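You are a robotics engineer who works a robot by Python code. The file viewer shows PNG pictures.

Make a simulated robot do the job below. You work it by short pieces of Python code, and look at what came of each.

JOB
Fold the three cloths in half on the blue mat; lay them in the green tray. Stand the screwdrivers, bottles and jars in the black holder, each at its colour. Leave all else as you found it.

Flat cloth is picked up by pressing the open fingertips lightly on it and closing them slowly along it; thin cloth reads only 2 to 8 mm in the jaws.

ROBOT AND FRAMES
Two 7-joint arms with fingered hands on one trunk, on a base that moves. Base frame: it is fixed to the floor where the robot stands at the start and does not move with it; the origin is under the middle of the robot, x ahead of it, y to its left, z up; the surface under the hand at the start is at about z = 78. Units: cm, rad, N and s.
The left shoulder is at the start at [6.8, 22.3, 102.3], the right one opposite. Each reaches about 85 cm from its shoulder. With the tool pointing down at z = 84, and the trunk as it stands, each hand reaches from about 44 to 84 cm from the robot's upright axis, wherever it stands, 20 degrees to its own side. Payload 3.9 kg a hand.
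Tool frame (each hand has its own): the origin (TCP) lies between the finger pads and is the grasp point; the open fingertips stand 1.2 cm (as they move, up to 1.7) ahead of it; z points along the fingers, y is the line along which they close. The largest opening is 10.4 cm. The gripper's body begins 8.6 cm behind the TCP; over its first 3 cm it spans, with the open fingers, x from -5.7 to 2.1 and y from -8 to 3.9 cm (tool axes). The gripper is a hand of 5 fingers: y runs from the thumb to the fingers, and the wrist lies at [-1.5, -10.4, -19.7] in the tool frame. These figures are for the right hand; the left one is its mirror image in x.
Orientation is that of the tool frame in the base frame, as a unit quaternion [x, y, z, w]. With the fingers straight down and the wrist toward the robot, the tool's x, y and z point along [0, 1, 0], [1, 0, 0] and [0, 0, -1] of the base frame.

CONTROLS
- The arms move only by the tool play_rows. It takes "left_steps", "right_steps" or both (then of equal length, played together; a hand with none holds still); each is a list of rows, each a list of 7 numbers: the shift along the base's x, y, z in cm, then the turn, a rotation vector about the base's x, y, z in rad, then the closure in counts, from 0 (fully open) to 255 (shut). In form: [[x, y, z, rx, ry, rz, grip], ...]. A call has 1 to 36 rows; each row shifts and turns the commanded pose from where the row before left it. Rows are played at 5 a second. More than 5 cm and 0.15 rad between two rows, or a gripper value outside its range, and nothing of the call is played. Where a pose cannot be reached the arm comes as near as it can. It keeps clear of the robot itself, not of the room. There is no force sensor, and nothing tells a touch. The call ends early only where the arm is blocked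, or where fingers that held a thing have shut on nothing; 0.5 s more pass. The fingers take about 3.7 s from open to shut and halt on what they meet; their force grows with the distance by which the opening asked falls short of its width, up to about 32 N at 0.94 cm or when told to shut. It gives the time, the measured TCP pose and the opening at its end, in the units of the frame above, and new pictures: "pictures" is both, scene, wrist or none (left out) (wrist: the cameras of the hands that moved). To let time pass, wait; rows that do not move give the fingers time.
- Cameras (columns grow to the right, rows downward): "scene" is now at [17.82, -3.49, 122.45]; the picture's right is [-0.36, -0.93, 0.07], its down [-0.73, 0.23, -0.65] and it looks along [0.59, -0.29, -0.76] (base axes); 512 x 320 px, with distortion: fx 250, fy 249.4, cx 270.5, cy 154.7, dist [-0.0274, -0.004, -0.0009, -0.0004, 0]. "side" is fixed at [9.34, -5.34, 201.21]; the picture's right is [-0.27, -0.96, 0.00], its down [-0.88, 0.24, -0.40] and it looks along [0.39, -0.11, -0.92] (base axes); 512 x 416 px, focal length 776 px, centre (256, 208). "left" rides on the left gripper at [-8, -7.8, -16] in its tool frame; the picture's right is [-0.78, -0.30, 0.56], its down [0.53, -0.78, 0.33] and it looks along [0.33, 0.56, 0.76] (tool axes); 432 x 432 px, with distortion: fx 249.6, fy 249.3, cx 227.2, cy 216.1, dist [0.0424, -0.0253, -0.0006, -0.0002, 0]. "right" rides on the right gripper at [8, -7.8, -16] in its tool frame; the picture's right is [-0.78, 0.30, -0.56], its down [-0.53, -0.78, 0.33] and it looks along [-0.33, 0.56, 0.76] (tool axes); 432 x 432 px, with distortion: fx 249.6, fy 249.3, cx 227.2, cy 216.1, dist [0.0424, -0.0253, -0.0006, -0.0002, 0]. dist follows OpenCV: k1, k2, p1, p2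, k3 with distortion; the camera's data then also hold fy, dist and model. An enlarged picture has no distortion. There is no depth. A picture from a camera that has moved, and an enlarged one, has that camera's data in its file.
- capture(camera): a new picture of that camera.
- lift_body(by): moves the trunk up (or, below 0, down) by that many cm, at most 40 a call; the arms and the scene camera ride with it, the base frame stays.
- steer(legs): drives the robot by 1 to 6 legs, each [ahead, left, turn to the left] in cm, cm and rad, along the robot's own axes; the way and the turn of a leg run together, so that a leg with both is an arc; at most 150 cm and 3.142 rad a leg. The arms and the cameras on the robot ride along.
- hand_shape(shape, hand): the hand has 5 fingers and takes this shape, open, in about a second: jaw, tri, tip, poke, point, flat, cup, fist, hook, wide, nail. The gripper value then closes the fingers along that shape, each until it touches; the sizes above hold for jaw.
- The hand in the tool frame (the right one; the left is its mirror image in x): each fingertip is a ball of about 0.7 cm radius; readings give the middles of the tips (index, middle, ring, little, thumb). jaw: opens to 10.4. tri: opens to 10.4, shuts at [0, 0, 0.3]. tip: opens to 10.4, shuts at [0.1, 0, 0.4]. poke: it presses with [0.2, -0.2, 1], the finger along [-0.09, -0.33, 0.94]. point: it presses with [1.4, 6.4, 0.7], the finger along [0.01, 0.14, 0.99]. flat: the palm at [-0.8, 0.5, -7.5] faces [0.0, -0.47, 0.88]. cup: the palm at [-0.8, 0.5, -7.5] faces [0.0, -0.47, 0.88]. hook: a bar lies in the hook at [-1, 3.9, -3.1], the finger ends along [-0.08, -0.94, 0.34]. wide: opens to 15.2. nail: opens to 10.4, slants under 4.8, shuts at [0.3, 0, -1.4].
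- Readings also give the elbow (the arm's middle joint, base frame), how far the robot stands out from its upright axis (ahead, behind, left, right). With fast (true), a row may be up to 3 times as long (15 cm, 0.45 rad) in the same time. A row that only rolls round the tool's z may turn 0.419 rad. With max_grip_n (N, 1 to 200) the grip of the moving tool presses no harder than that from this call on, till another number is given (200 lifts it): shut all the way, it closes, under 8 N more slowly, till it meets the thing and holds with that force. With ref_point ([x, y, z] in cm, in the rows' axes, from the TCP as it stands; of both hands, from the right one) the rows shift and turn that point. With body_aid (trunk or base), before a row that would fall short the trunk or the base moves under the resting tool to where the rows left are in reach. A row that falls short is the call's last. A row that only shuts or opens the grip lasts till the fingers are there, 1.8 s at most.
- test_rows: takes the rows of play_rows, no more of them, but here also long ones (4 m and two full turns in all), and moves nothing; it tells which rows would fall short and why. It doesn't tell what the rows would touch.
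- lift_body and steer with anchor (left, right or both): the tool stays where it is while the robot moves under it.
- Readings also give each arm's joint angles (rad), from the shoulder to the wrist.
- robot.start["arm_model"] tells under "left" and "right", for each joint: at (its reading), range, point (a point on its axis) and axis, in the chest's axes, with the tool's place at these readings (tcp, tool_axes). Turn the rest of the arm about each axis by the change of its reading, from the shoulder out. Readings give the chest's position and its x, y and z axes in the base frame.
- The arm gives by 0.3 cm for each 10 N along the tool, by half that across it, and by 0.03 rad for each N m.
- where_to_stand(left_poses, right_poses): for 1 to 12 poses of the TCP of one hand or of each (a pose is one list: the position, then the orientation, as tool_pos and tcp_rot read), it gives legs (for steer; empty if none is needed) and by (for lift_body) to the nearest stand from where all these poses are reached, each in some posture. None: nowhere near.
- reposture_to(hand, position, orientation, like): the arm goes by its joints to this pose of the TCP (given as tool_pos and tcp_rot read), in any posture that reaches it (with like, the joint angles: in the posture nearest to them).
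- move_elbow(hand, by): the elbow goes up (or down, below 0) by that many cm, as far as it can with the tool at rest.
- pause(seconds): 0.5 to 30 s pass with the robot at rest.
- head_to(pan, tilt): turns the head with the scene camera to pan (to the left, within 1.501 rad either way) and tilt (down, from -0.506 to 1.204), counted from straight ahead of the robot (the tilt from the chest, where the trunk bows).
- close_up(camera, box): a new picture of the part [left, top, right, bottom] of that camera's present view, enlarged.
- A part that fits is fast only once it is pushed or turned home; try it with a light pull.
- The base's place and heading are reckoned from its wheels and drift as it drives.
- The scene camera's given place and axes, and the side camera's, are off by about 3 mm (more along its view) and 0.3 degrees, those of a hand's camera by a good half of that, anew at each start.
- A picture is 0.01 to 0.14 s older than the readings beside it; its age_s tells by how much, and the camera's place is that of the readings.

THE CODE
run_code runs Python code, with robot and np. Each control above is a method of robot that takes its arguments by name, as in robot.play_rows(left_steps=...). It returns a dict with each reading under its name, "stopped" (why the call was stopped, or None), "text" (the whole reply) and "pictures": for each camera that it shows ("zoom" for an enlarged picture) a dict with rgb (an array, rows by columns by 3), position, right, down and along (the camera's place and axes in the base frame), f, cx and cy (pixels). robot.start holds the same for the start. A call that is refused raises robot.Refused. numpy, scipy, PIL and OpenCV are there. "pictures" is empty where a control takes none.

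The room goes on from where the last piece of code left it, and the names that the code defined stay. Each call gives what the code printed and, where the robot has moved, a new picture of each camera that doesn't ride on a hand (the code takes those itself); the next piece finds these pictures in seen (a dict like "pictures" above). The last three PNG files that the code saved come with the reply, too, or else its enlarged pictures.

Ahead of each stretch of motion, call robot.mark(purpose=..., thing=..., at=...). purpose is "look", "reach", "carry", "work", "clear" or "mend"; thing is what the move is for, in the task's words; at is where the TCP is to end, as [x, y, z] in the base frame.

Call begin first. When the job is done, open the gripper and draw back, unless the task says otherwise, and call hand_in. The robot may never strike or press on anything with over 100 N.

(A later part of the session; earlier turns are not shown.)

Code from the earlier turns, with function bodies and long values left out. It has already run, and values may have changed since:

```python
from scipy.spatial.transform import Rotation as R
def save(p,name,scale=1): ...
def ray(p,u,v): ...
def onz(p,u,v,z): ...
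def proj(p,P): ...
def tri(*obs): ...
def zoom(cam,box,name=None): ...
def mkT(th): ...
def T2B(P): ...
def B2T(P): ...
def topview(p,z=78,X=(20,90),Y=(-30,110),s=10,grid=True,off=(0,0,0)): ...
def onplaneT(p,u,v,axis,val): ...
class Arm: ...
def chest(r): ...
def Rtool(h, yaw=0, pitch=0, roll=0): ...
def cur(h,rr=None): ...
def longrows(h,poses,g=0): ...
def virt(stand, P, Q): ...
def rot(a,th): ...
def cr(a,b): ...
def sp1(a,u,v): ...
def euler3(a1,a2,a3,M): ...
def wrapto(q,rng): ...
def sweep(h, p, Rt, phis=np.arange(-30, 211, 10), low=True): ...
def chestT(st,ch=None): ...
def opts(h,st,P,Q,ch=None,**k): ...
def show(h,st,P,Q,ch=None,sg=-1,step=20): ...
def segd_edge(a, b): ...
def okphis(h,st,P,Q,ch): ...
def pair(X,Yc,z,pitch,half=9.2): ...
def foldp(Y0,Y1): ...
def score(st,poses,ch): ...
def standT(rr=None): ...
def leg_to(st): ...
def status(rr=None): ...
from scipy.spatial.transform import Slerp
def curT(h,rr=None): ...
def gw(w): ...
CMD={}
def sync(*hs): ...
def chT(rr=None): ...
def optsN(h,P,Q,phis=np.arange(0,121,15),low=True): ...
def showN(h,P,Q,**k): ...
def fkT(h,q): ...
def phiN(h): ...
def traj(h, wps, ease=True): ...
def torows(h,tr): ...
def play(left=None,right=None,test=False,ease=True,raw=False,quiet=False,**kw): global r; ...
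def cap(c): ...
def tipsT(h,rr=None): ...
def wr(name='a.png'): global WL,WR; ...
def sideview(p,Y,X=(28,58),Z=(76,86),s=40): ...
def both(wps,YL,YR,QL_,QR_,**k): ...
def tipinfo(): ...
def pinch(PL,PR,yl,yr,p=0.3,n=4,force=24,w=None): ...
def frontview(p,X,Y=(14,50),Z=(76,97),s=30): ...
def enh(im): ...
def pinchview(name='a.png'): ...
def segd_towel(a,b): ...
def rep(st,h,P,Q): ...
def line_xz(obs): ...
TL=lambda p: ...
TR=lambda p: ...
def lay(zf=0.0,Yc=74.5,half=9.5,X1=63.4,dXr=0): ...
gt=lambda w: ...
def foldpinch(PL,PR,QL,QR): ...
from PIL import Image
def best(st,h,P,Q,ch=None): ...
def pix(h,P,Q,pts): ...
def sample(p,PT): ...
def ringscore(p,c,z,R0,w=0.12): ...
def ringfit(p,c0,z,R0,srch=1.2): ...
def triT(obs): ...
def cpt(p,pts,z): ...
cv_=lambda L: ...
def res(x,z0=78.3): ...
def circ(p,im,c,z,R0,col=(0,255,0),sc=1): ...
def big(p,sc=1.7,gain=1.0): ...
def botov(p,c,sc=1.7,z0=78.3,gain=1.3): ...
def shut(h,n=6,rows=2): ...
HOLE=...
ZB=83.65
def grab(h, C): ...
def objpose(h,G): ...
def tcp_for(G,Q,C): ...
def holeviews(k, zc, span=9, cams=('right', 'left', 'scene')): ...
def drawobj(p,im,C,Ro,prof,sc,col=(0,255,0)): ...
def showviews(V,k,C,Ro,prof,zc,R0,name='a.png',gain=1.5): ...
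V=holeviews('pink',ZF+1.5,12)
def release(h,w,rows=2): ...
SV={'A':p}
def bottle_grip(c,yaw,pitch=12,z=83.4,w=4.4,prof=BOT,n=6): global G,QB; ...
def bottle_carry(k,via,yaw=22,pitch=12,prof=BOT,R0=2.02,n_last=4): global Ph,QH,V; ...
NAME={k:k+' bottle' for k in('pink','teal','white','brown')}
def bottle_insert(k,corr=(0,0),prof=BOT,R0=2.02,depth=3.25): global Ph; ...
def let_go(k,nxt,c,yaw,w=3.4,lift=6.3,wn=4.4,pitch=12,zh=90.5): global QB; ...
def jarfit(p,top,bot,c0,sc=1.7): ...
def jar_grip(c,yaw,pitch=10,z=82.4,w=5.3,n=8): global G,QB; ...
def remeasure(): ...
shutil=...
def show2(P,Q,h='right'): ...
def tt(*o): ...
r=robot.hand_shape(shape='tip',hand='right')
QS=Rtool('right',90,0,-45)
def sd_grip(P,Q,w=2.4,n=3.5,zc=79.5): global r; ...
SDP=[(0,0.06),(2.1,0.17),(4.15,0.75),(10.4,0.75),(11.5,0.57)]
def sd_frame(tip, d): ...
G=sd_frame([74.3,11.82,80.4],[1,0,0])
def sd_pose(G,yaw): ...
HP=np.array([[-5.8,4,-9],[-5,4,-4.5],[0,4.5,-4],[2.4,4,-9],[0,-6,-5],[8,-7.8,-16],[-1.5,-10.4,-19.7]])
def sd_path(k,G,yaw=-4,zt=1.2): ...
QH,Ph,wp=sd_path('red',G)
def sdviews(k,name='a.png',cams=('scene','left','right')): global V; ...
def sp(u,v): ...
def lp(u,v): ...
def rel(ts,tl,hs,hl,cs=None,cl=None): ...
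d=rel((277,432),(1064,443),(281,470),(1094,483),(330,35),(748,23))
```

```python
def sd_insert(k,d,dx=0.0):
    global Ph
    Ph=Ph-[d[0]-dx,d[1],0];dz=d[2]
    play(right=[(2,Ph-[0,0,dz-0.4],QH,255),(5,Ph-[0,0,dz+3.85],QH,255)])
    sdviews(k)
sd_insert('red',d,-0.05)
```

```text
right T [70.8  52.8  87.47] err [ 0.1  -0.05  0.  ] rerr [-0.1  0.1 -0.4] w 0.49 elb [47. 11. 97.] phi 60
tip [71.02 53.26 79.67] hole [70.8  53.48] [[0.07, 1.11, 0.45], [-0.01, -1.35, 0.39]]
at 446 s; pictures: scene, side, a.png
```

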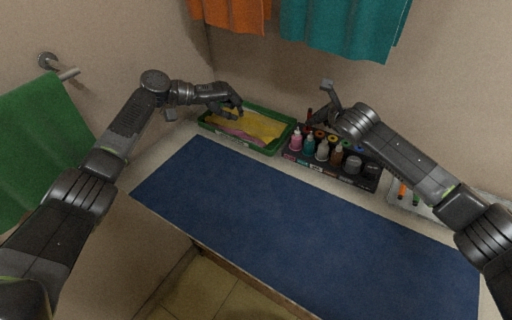

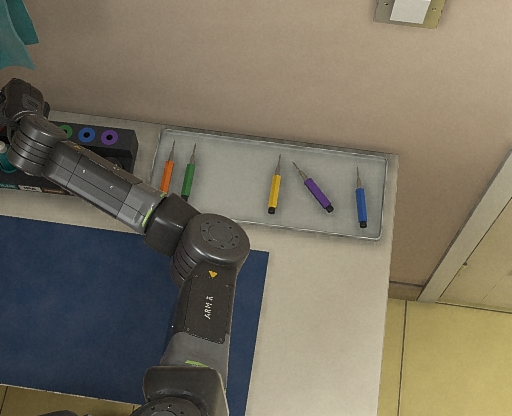

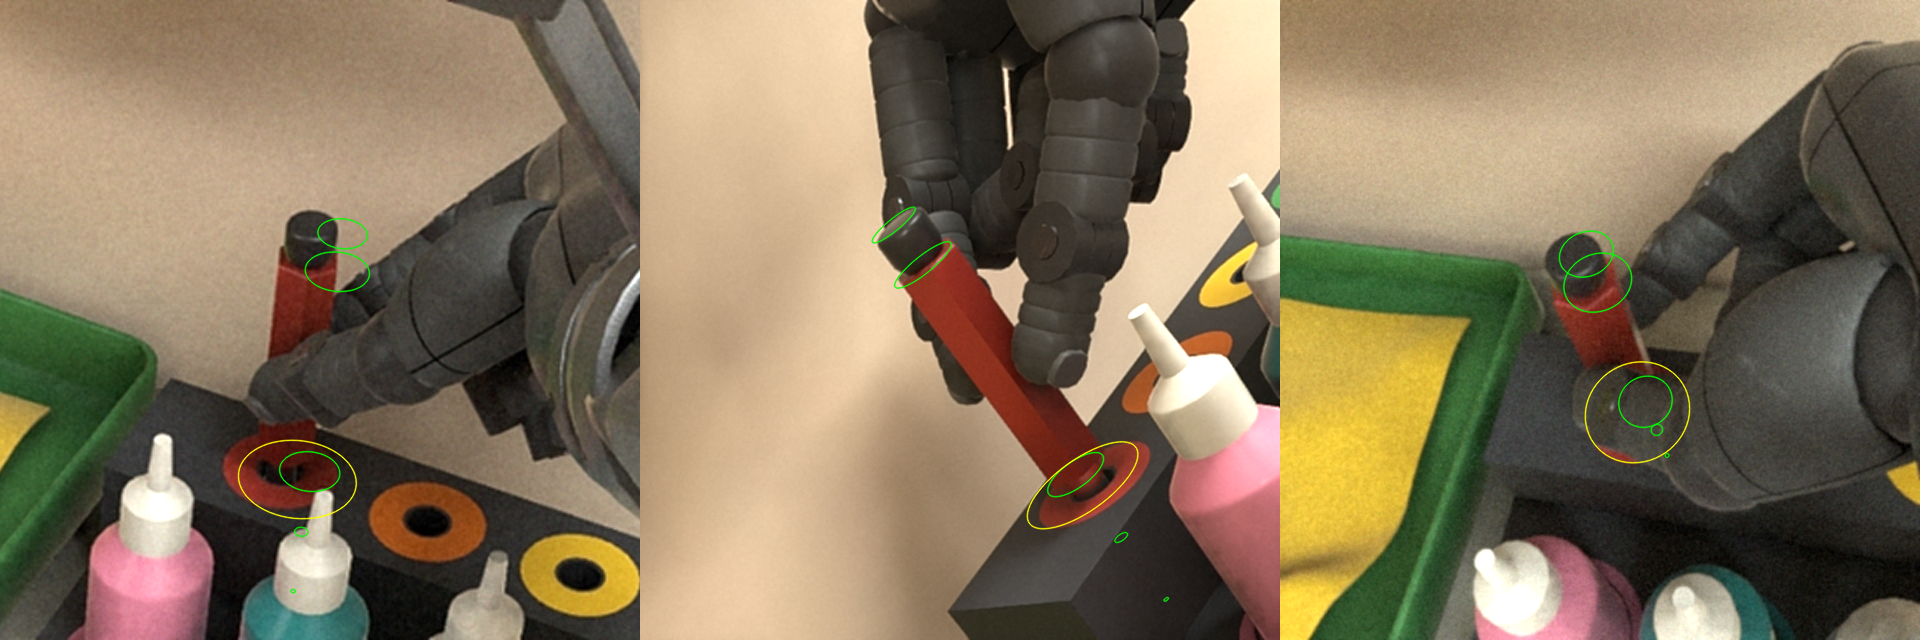

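```python
def sd_next(k,nxt,P,yaw=90,w=2.4,seat=0.25):
    global QS
    P0=CMD['right'][0]-[0,0,seat]
    if seat: play(right=[(1,P0,QH,255)],quiet=True)
    robot.mark(purpose="clear",thing=NAME[k],at=list(T2B(P0+[-0.2,-3.3,2.8])))
    release('right',gt(2.7))
    P1=P0+[-0.2,-3.3,2.8]
    play(right=[(4,P1,QH,gt(2.7))],quiet=True)
    if nxt is None: return
    robot.mark(purpose="reach",thing=NAME[nxt],at=list(T2B([P[0],P[1],79.5])))
    QS=Rtool('right',yaw,0,-45);S=Slerp([0,1],R.concatenate([QH,QS]));n=int(np.ceil((QS*QH.inv()).magnitude()/0.135/2))
    P3=np.array([P[0]-0.3,P[1],82.5]);Pm=np.array([68.5,0.5*(P1[1]+P3[1]),90.5])
    play(right=[(n,Pm,S(0.5),gt(w)),(n-1,P3+[0.2,0.06*(P1[1]-P3[1]),3.0],S(0.94),gt(w)),(3,P3,QS,gt(w))]);tipinfo()
    p=zoom('right',[110,170,290,350]);SV[nxt]=p
    tv=topview(p,79.08,X=(60,77),Y=(round(P[1])-6,round(P[1])+6),s=43)
    Image.fromarray(np.hstack([big(p,1.7,1.3)[:tv.shape[0]],(tv*1.3).clip(0,255).astype(np.uint8)])).save('b.png')
    save(big(zoom('scene',[275,95,395,180]),1.8,1.3),'a.png')
sd_next('red','orange',[66.45,22.95],w=2.1)
```

```text
right T [70.82 52.81 87.19] err [ 0.12 -0.04 -0.03] rerr [-0.2  0.1 -0.4] w 2.81 elb [47. 11. 97.] phi 60
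right T [66.16 22.85 82.5 ] err [ 0.01 -0.1   0.  ] rerr [0.3 0.2 0. ] w 2.28 elb [ 41. -14. 108.] phi 98
left [[-0.14, 0.91, 0.33], [0.9, -0.41, -4.67], [0.04, -0.97, 0.35]] zb [88.87 92.53 87.81]
right [[-0.05, 1.87, 0.46], [-0.82, -0.43, -4.81], [-0.06, -1.95, 0.34]] zb [81.52 85.79 81.49]
at 454 s; pictures: scene, side, b.png, a.png
```

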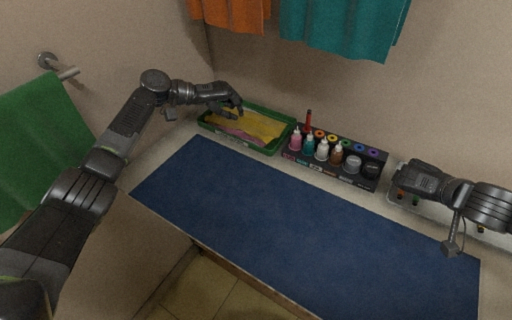

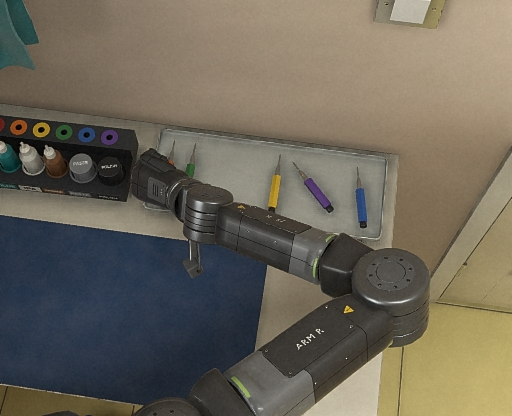

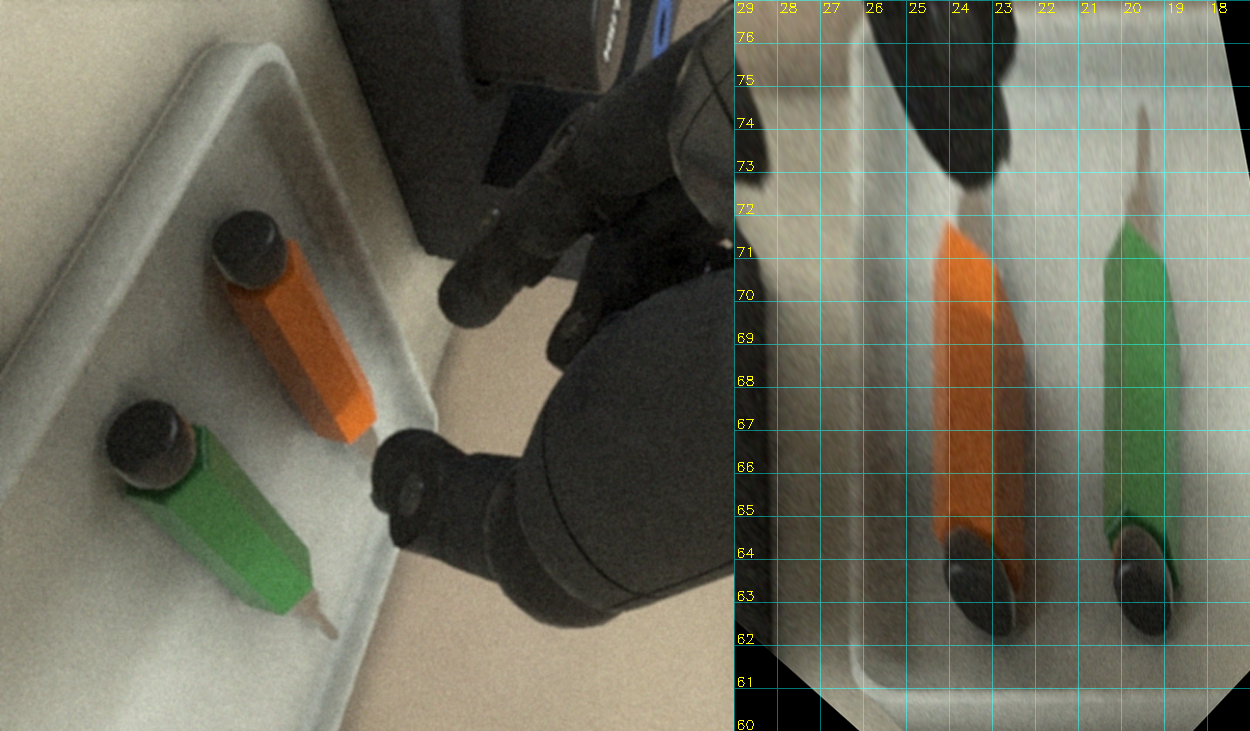

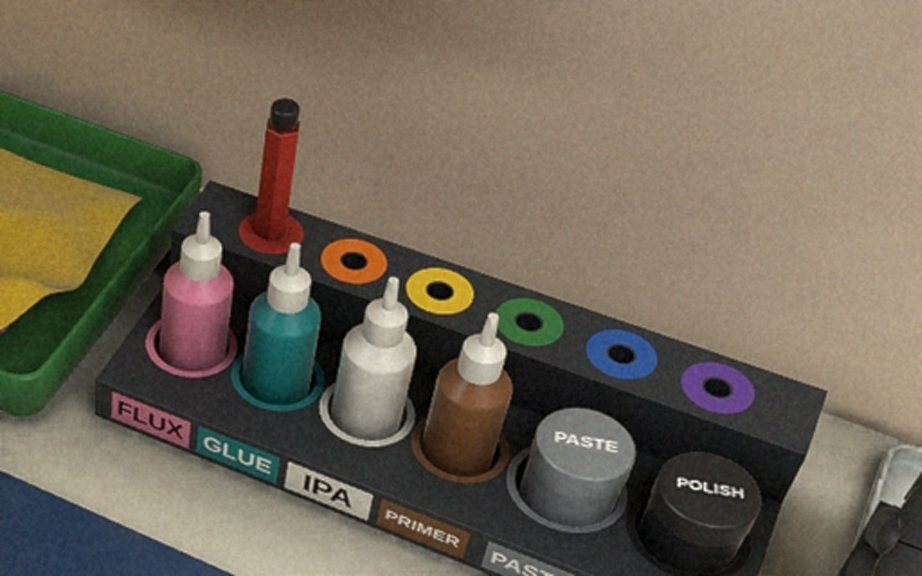

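```python
sd_grip([66.55,23.12],QS,w=2.1)
```

```text
right T [66.52 23.11 79.46] err [-0.03 -0.01 -0.04] rerr [ 0.2  0.3 -0.1] w 2.08 elb [ 41. -13. 106.] phi 98
left [[-0.14, 0.91, 0.33], [0.9, -0.41, -4.67], [0.04, -0.97, 0.35]] zb [88.86 92.52 87.8 ]
right [[0.03, 1.76, 0.43], [-0.82, -0.43, -4.81], [-0.01, -1.93, 0.32]] zb [78.44 82.75 78.43]
right T [66.62 23.12 79.49] err [ 0.07  0.   -0.01] rerr [ 0.3  0.1 -0.1] w 1.29 elb [ 42. -13. 106.] phi 98
tips [[0.16, 1.32, 0.43], [-0.77, -0.42, -5.19], [0.04, -1.4, 0.25]]
right T [66.58 23.15 80.88] err [ 0.03  0.03 -0.02] rerr [ 0.2  0.3 -0.1] w 1.29 elb [ 42. -13. 107.] phi 98
[[0.16, 1.32, 0.43], [0.04, -1.4, 0.25]]
at 458 s; pictures: scene, side, a.png
```

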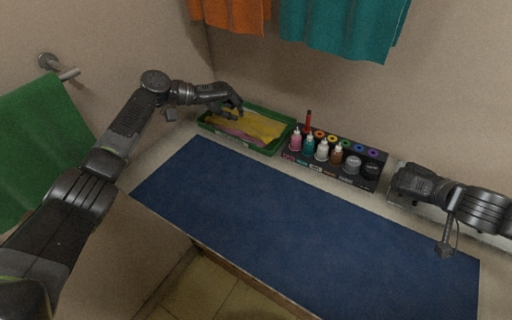

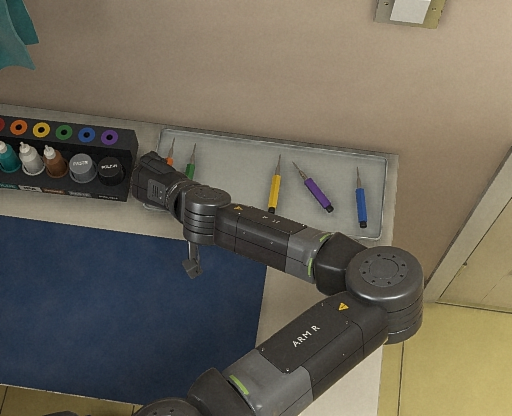

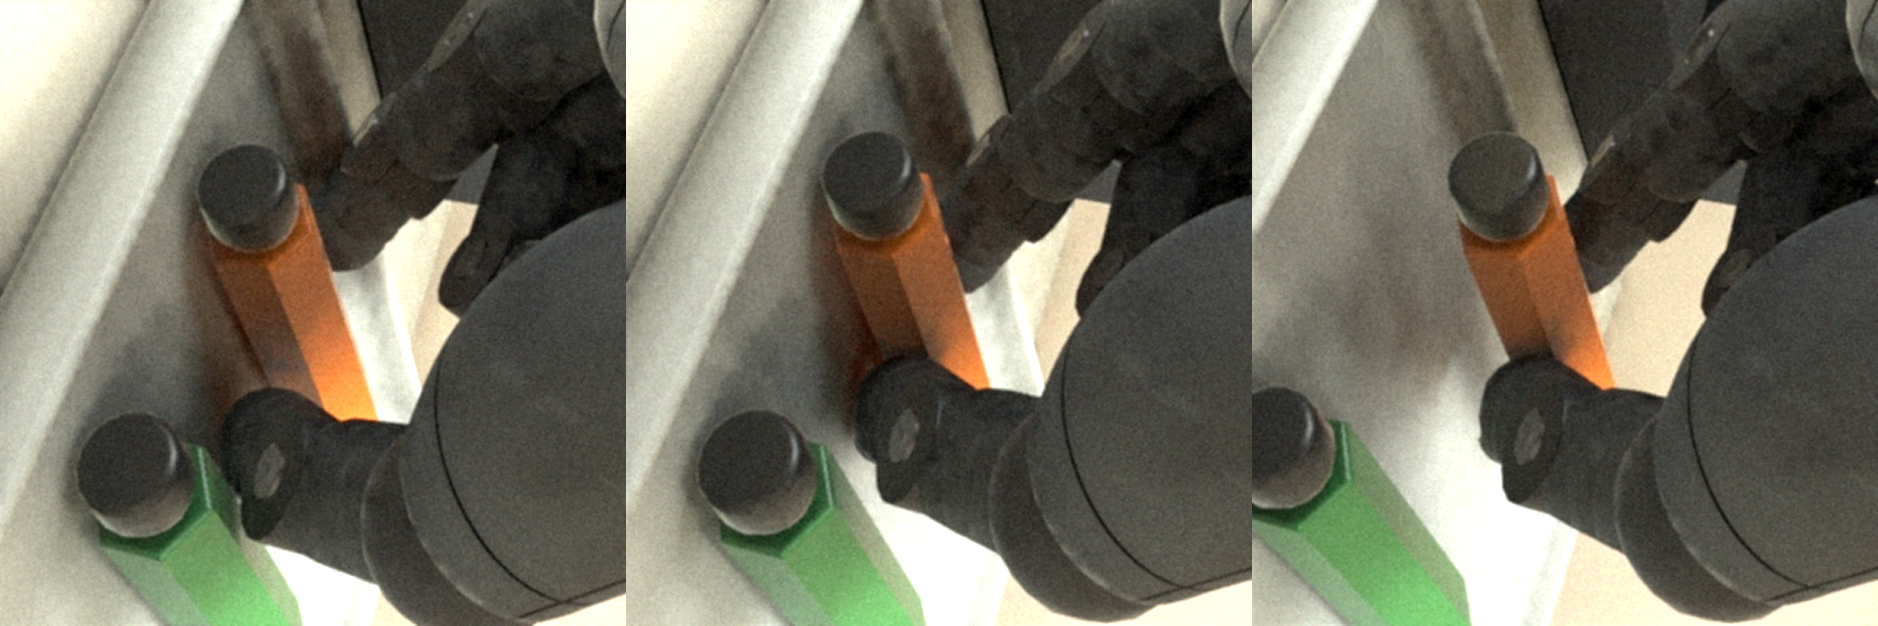

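```python
G=(G[0]+G[1].apply([0,0,0]),G[1])
def sd_carry(k,G_,yaw=-4,bias=(0.1,-0.16)):
    global QH,Ph
    h0=HOLE[k];HOLE[k]=(h0[0]+bias[0],h0[1]+bias[1]);QH,Ph,wp=sd_path(k,G_,yaw,zt=1.0);HOLE[k]=h0
    robot.mark(purpose="carry",thing=NAME[k],at=list(T2B(Ph-[0,0,5])))
    play(right=wp);sdviews(k)
sd_carry('orange',G)
```

```text
right T [70.78 48.9  92.34] err [ 0.05  0.05 -0.11] rerr [-0.1  0.4 -0.1] w 0.96 elb [ 49.   6. 102.] phi 70
tip [70.95 49.36 84.54] hole [70.86 49.49] [[0.05, 1.2, 0.46], [0.02, -1.53, 0.33]]
at 464 s; pictures: scene, side, a.png
```

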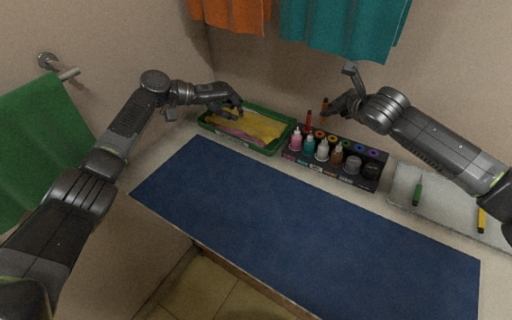

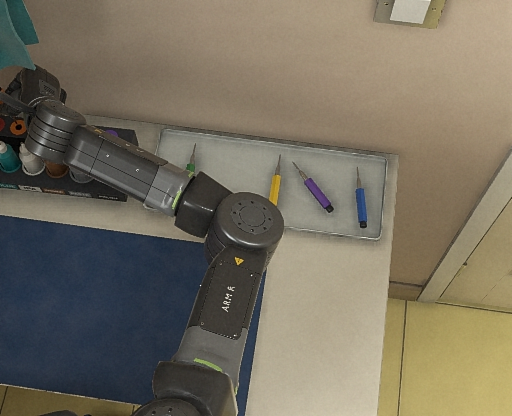

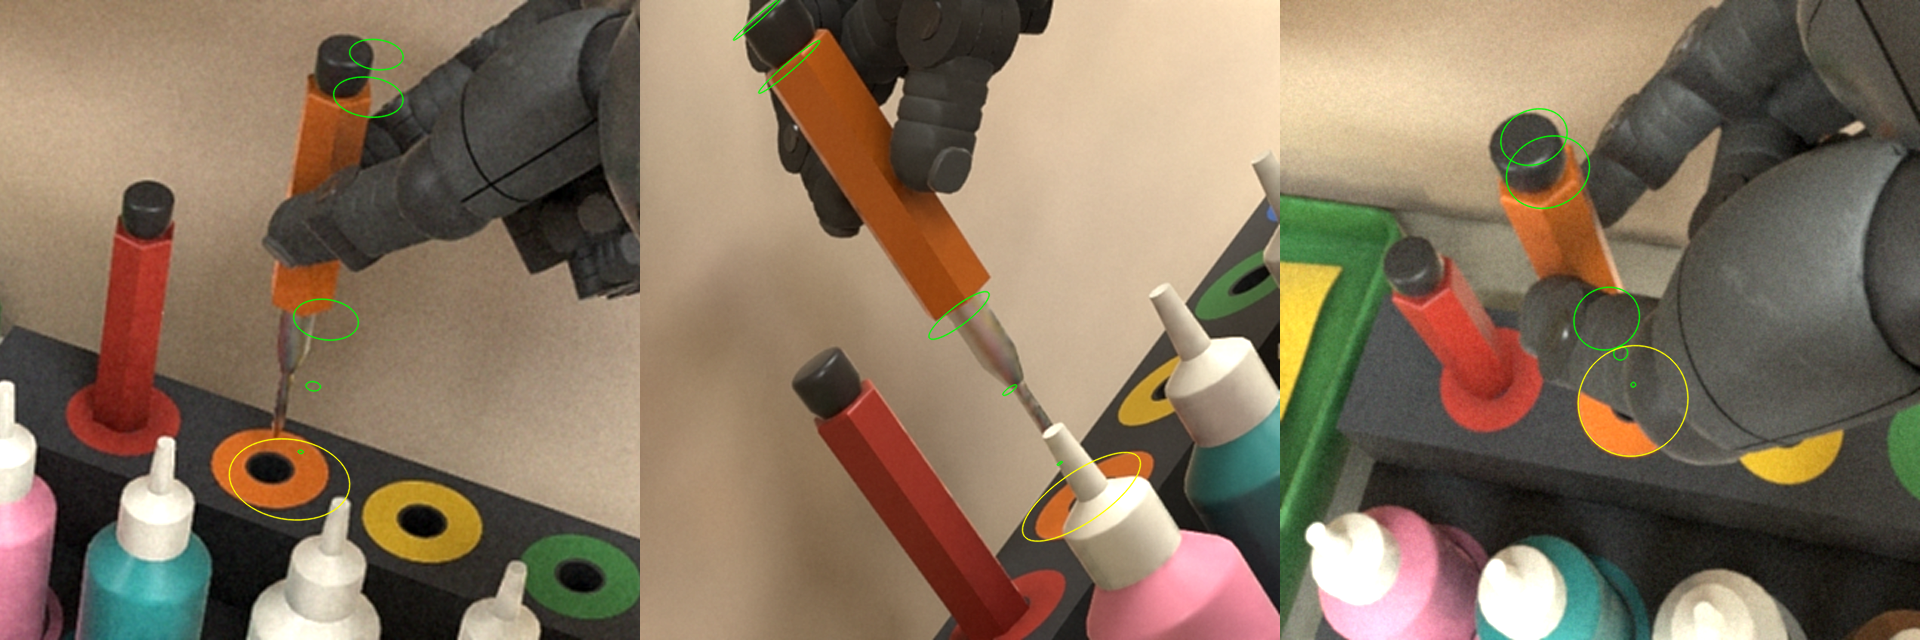

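```python
d=rel((276,440),(1070,458),(270,468),(1094.5,496),(346,48),(765,14))
if np.abs(d[:2]).max()<0.45: sd_insert('orange',d)
```

```text
tip [70.29 49.81 84.97] hole [70.32 49.84 83.94] tip-hole [-0.03 -0.03  1.03] [0.19 0.19 0.25 0.25]
axis [ 0.13  0.03 11.24] tilt deg [0.7 0.2]
right T [70.77 48.91 87.55] err [ 0.    0.02 -0.02] rerr [-0.2  0.5 -0.1] w 0.96 elb [ 48.   6. 100.] phi 70
tip [70.93 49.35 79.75] hole [70.86 49.49] [[0.05, 1.2, 0.46], [0.02, -1.53, 0.33]]
at 466 s; pictures: scene, side, a.png
```

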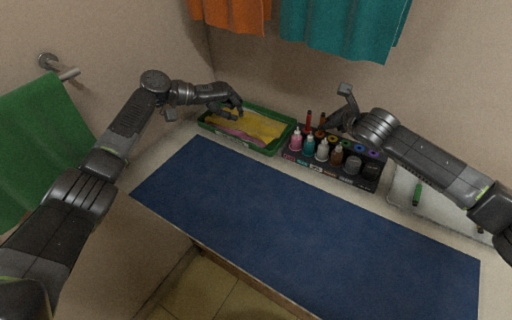

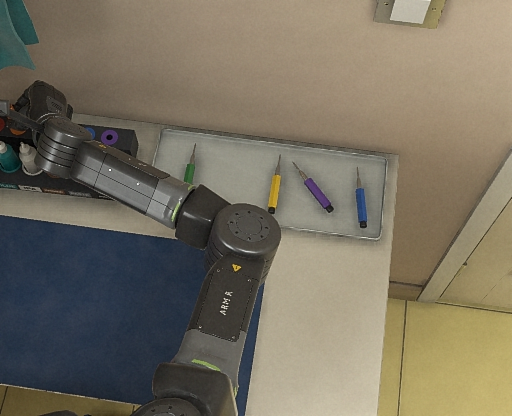

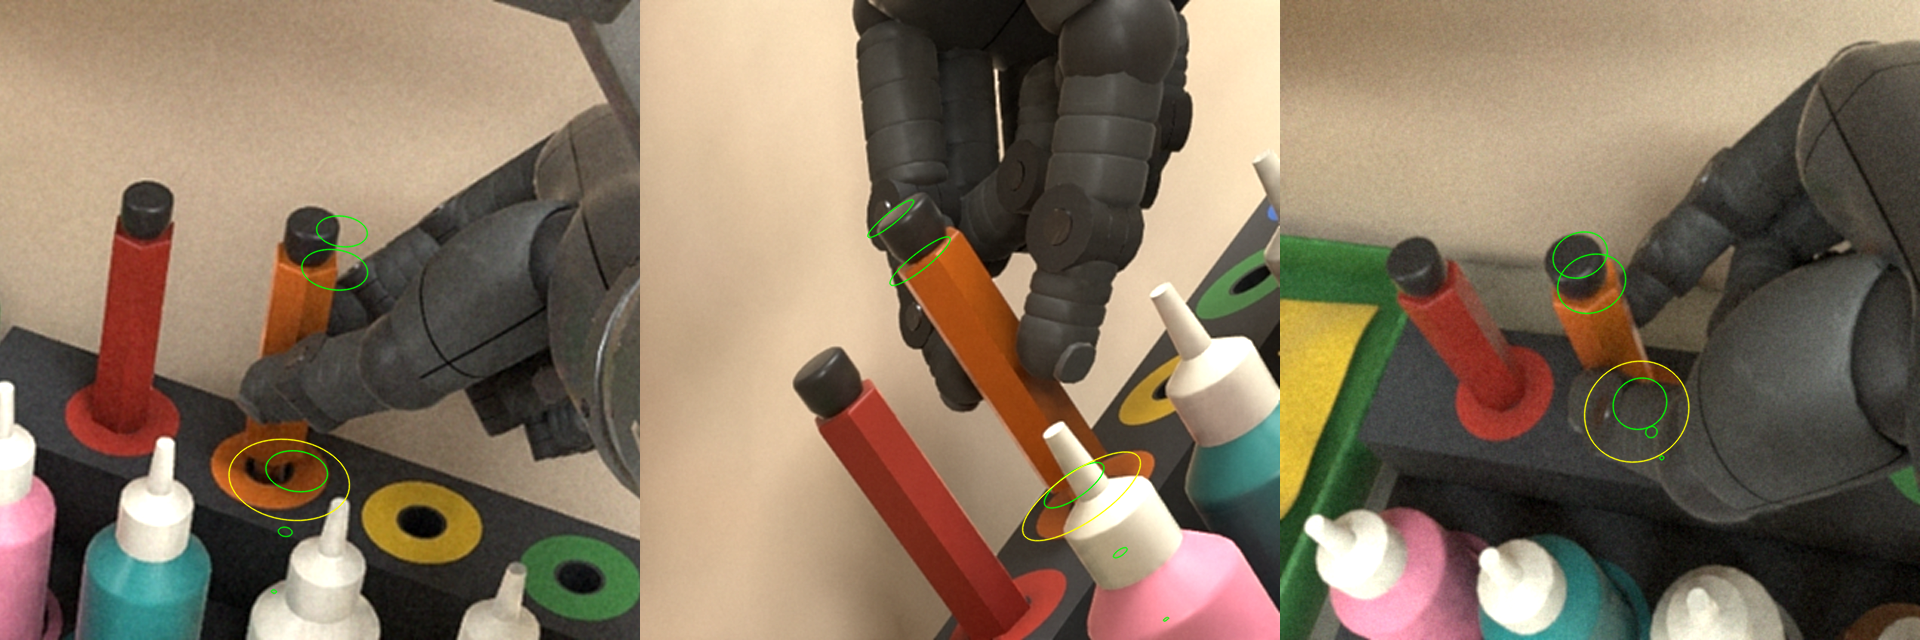

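```python
sd_next('orange','yellow',[66.45,4.05],seat=0.33)
```

```text
right T [70.79 48.89 87.2 ] err [ 0.02  0.01 -0.04] rerr [-0.2  0.5 -0.1] w 2.61 elb [ 48.   6. 100.] phi 70
right T [66.18  4.16 82.38] err [ 0.03  0.11 -0.12] rerr [ 0.2 -0.3 -0.4] w 2.38 elb [ 31. -21. 112.] phi 102
left [[-0.14, 0.91, 0.33], [0.9, -0.41, -4.67], [0.04, -0.97, 0.35]] zb [88.88 92.54 87.82]
right [[0.04, 2.07, 0.51], [-0.81, -0.37, -4.8], [0.03, -2.09, 0.26]] zb [81.3  85.63 81.37]
at 474 s; pictures: scene, side, b.png, a.png
```

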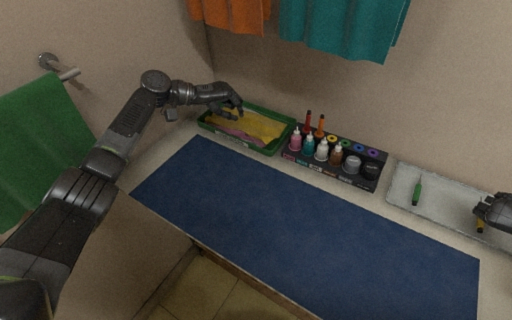

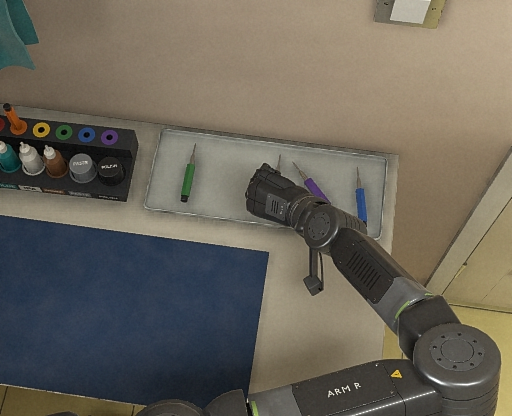

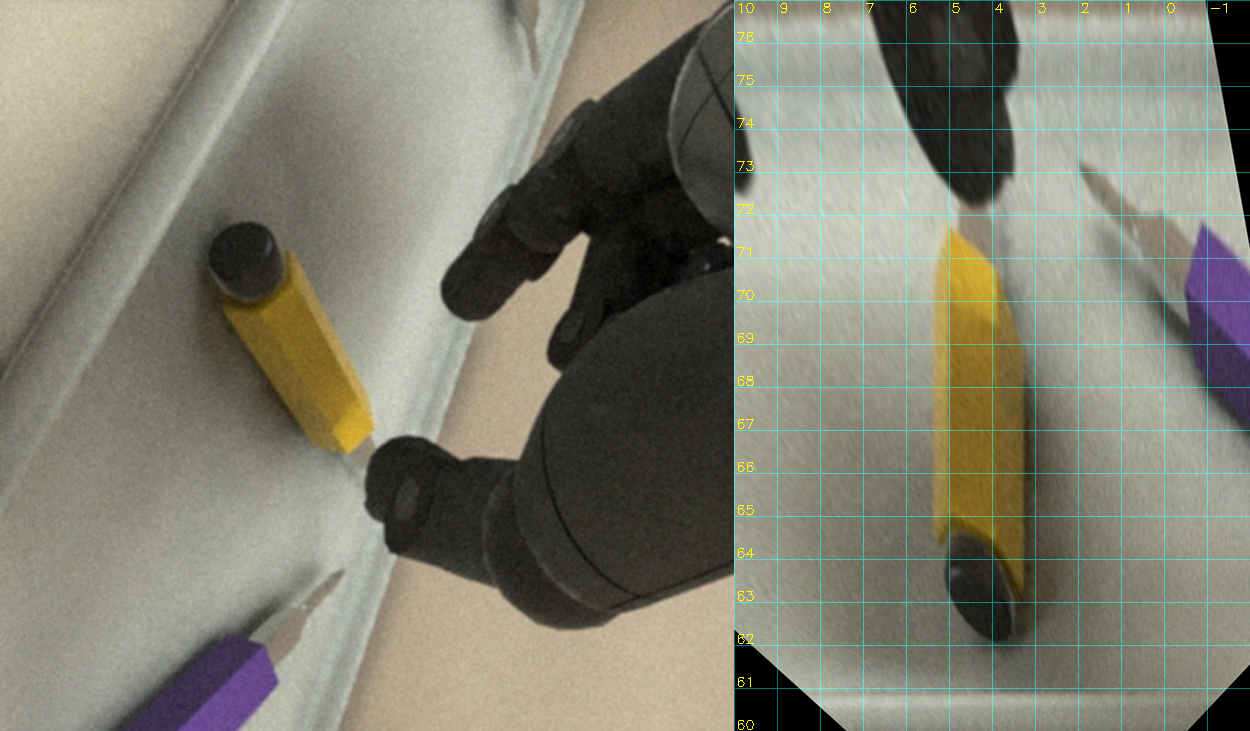

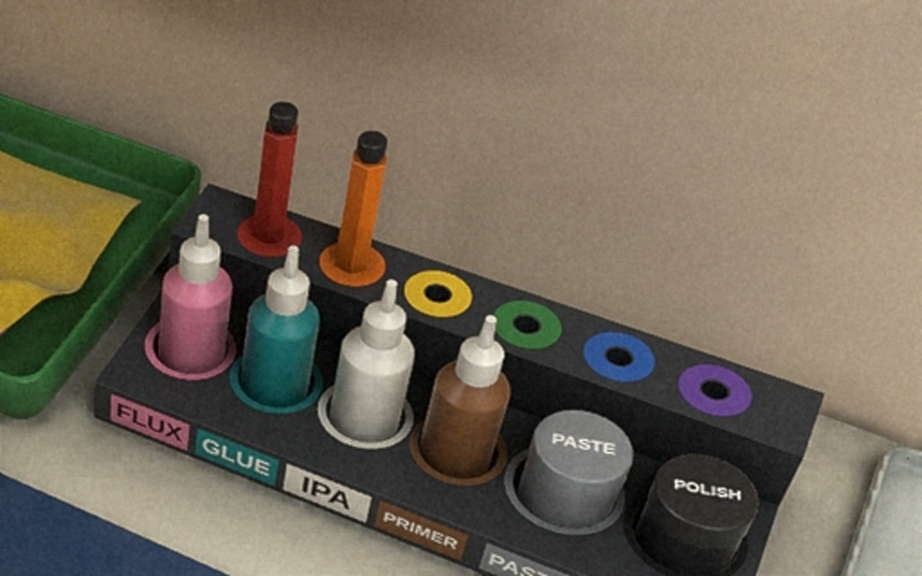

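```python
def held(): 
    t=np.array(r['right_fingertips']);return t[0,1]-t[4,1]>2.3
sd_grip([66.52,4.05],QS,zc=79.55)
shutil.copy('a.png','b.png')
if held(): sd_carry('yellow',G)
```

```text
right T [66.49  4.16 79.5 ] err [-0.03  0.11 -0.05] rerr [ 0.   0.1 -0.5] w 2.38 elb [ 33. -20. 112.] phi 110
left [[-0.14, 0.91, 0.33], [0.9, -0.41, -4.67], [0.04, -0.97, 0.35]] zb [88.88 92.54 87.82]
right [[0.04, 2.07, 0.51], [-0.81, -0.37, -4.8], [0.03, -2.09, 0.26]] zb [78.41 82.77 78.49]
right T [66.46  4.12 79.49] err [-0.06  0.07 -0.06] rerr [ 0.   0.1 -0.5] w 1.32 elb [ 33. -20. 112.] phi 110
tips [[0.13, 1.21, 0.37], [-0.82, -0.46, -5.32], [-0.05, -1.5, 0.15]]
right T [66.5   4.14 80.88] err [-0.02  0.09 -0.07] rerr [ 0.2 -0.  -0.4] w 1.29 elb [ 32. -20. 112.] phi 110
[[0.13, 1.21, 0.37], [-0.05, -1.5, 0.15]]
right T [70.85 44.88 92.31] err [ 0.05  0.04 -0.14] rerr [-0.3  0.2 -0.1] w 0.86 elb [ 49.   2. 104.] phi 76
tip [71.05 45.32 84.51] hole [70.93 45.48] [[0.12, 1.16, 0.48], [0.03, -1.45, 0.26]]
at 484 s; pictures: scene, side, b.png, a.png
```

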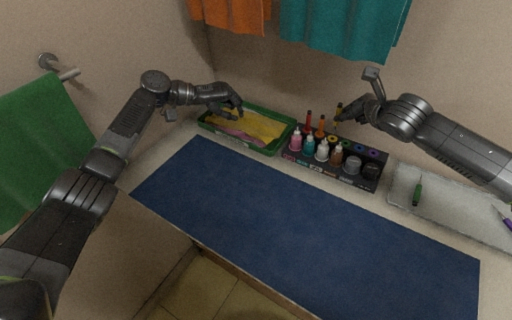

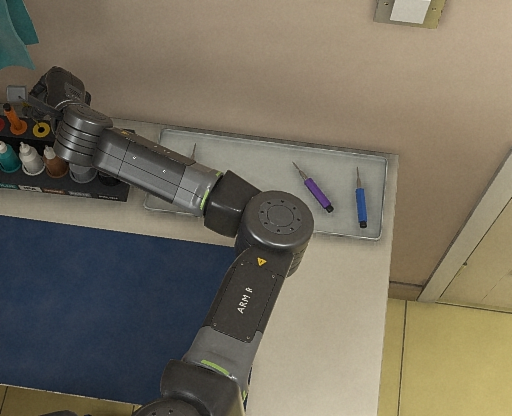

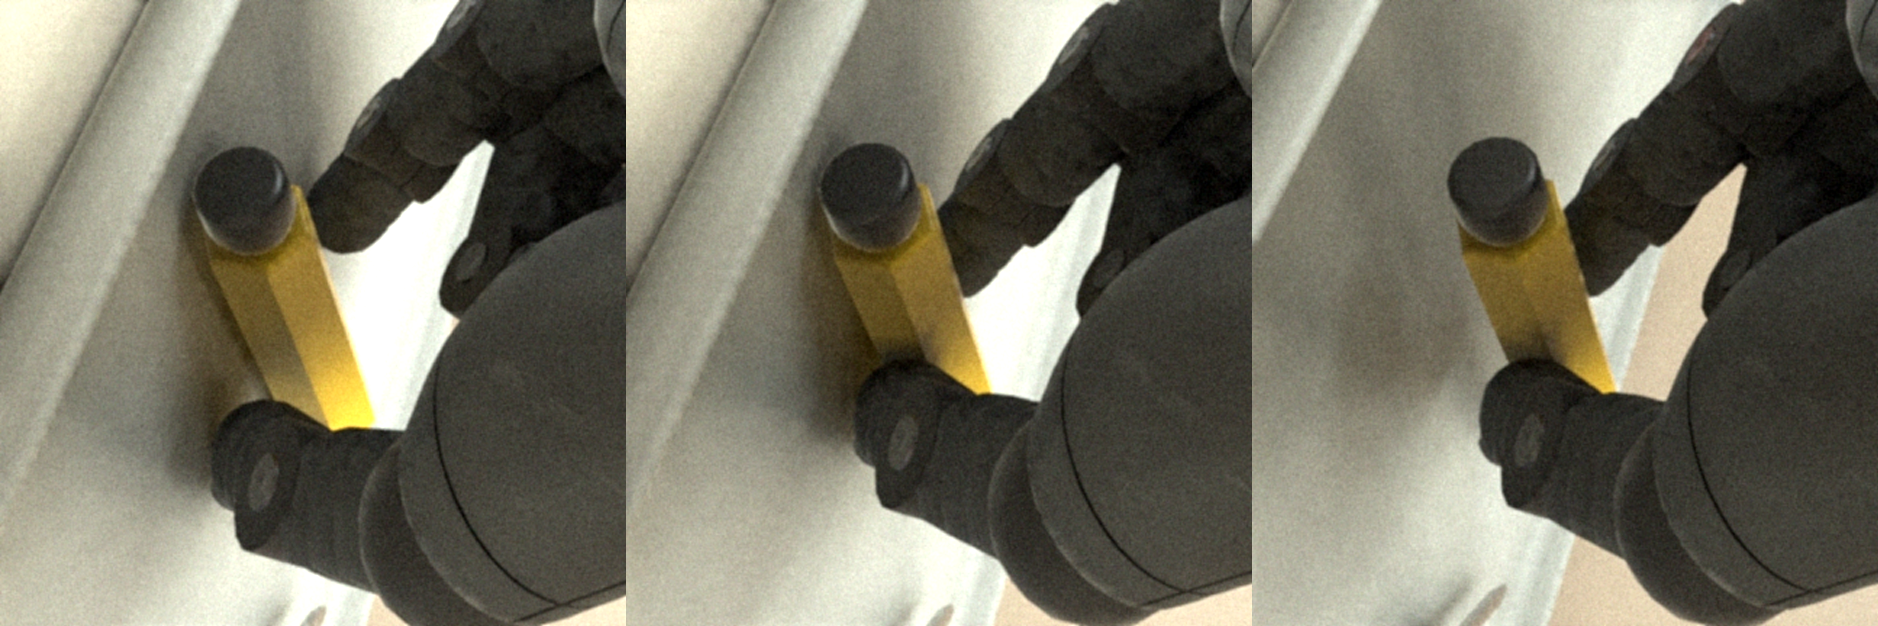

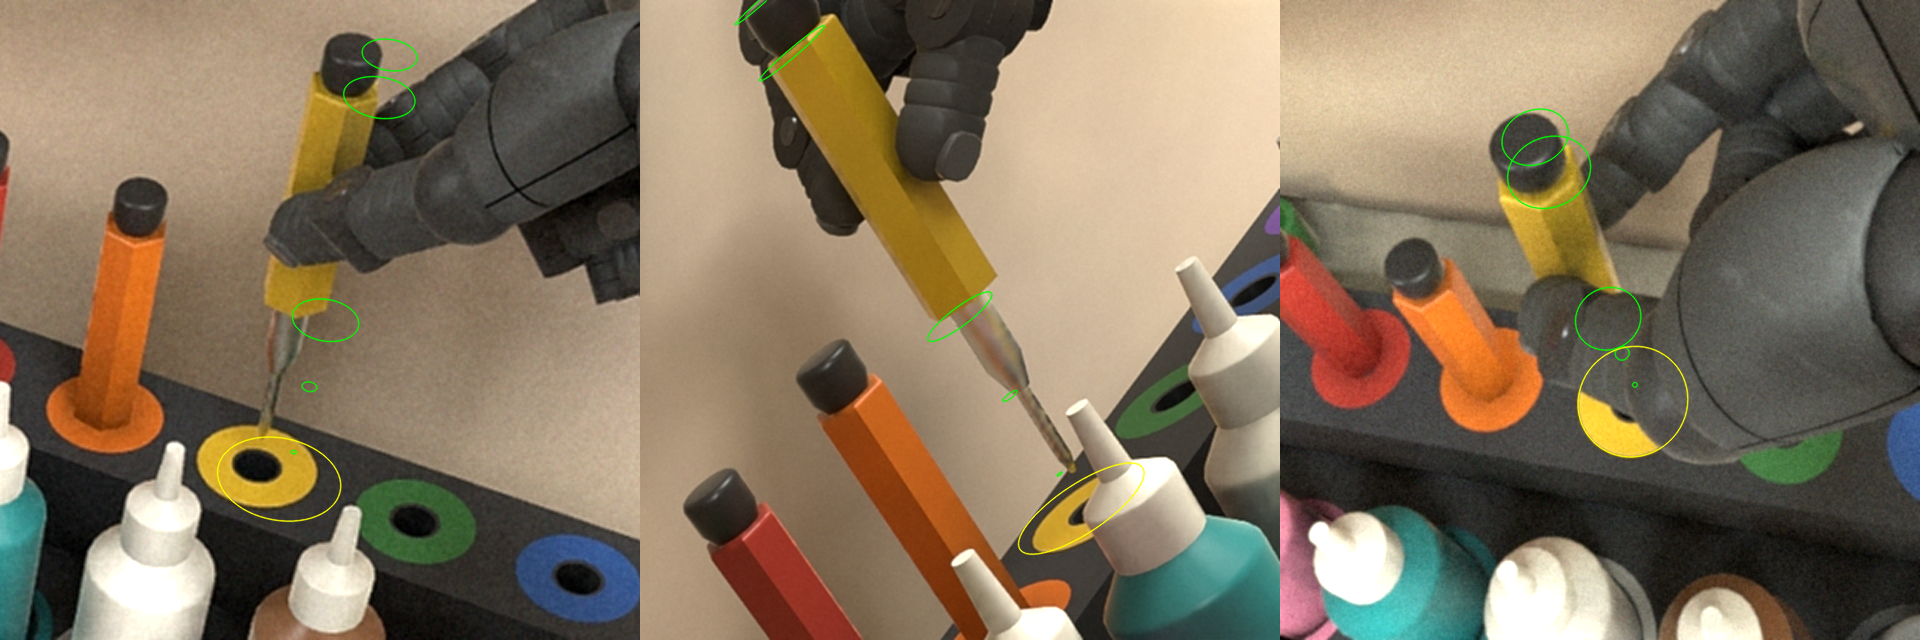

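```python
d=rel((261,438),(1074,472),(257,466),(1095.5,506.5),(353,47),(772,-2))
if np.abs(d[:2]).max()<0.45: sd_insert('yellow',d)
```

```text
tip [70.31 45.97 84.92] hole [70.36 45.92 83.97] tip-hole [-0.05  0.05  0.95] [0.25 0.25 0.26 0.26]
axis [ 0.11 -0.01 11.25] tilt deg [ 0.5 -0. ]
right T [70.82 44.86 87.55] err [-0.03  0.06 -0.1 ] rerr [-0.3  0.2 -0.1] w 0.86 elb [ 48.   2. 101.] phi 76
tip [71.02 45.29 79.75] hole [70.93 45.48] [[0.12, 1.16, 0.48], [0.03, -1.45, 0.26]]
at 486 s; pictures: scene, side, a.png
```

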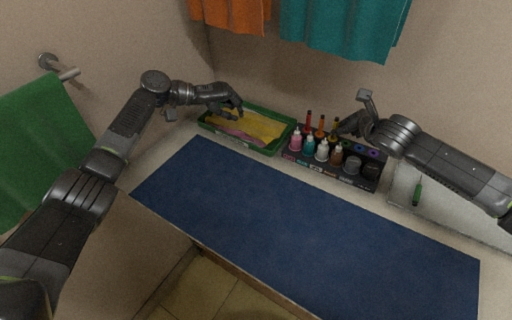

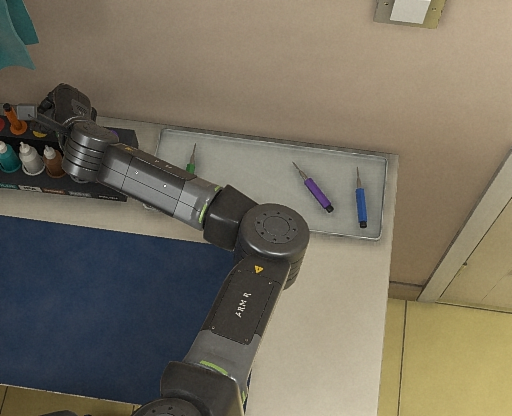

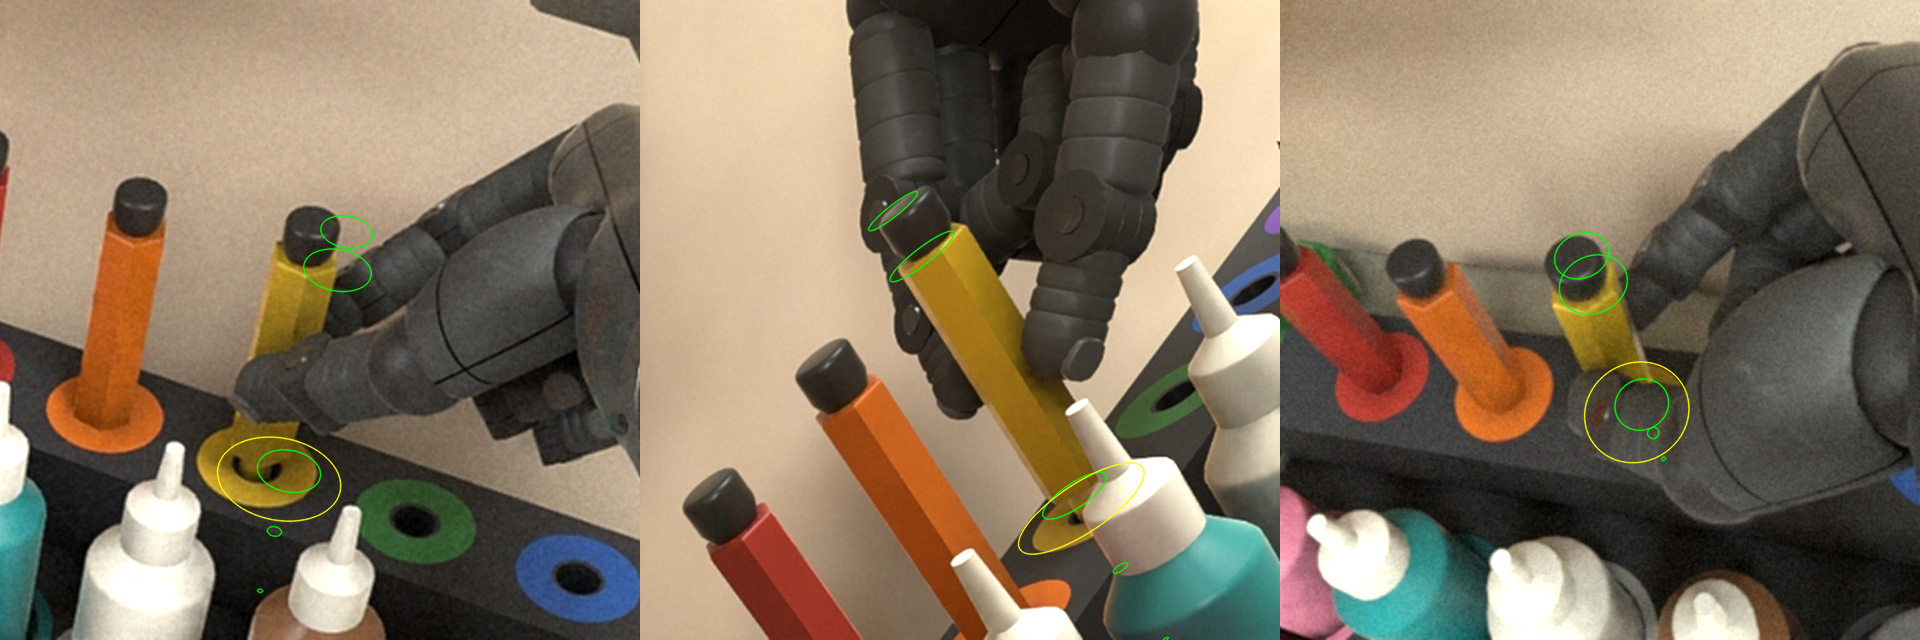

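```python
sd_next('yellow','green',[66.5,19.28],seat=0.35)
```

```text
right T [70.85 44.81 87.19] err [ 0.    0.01 -0.11] rerr [-0.3  0.2 -0.1] w 2.57 elb [ 48.   2. 101.] phi 76
right T [66.2  19.35 82.4 ] err [ 0.    0.07 -0.1 ] rerr [ 0.1 -0.1 -0.5] w 2.57 elb [ 40. -15. 110.] phi 104
left [[-0.14, 0.91, 0.33], [0.9, -0.41, -4.67], [0.04, -0.97, 0.35]] zb [88.87 92.53 87.81]
right [[-0.05, 2.02, 0.41], [-0.9, -0.3, -4.69], [-0.03, -2.12, 0.36]] zb [81.45 85.65 81.36]
at 494 s; pictures: scene, side, b.png, a.png
```

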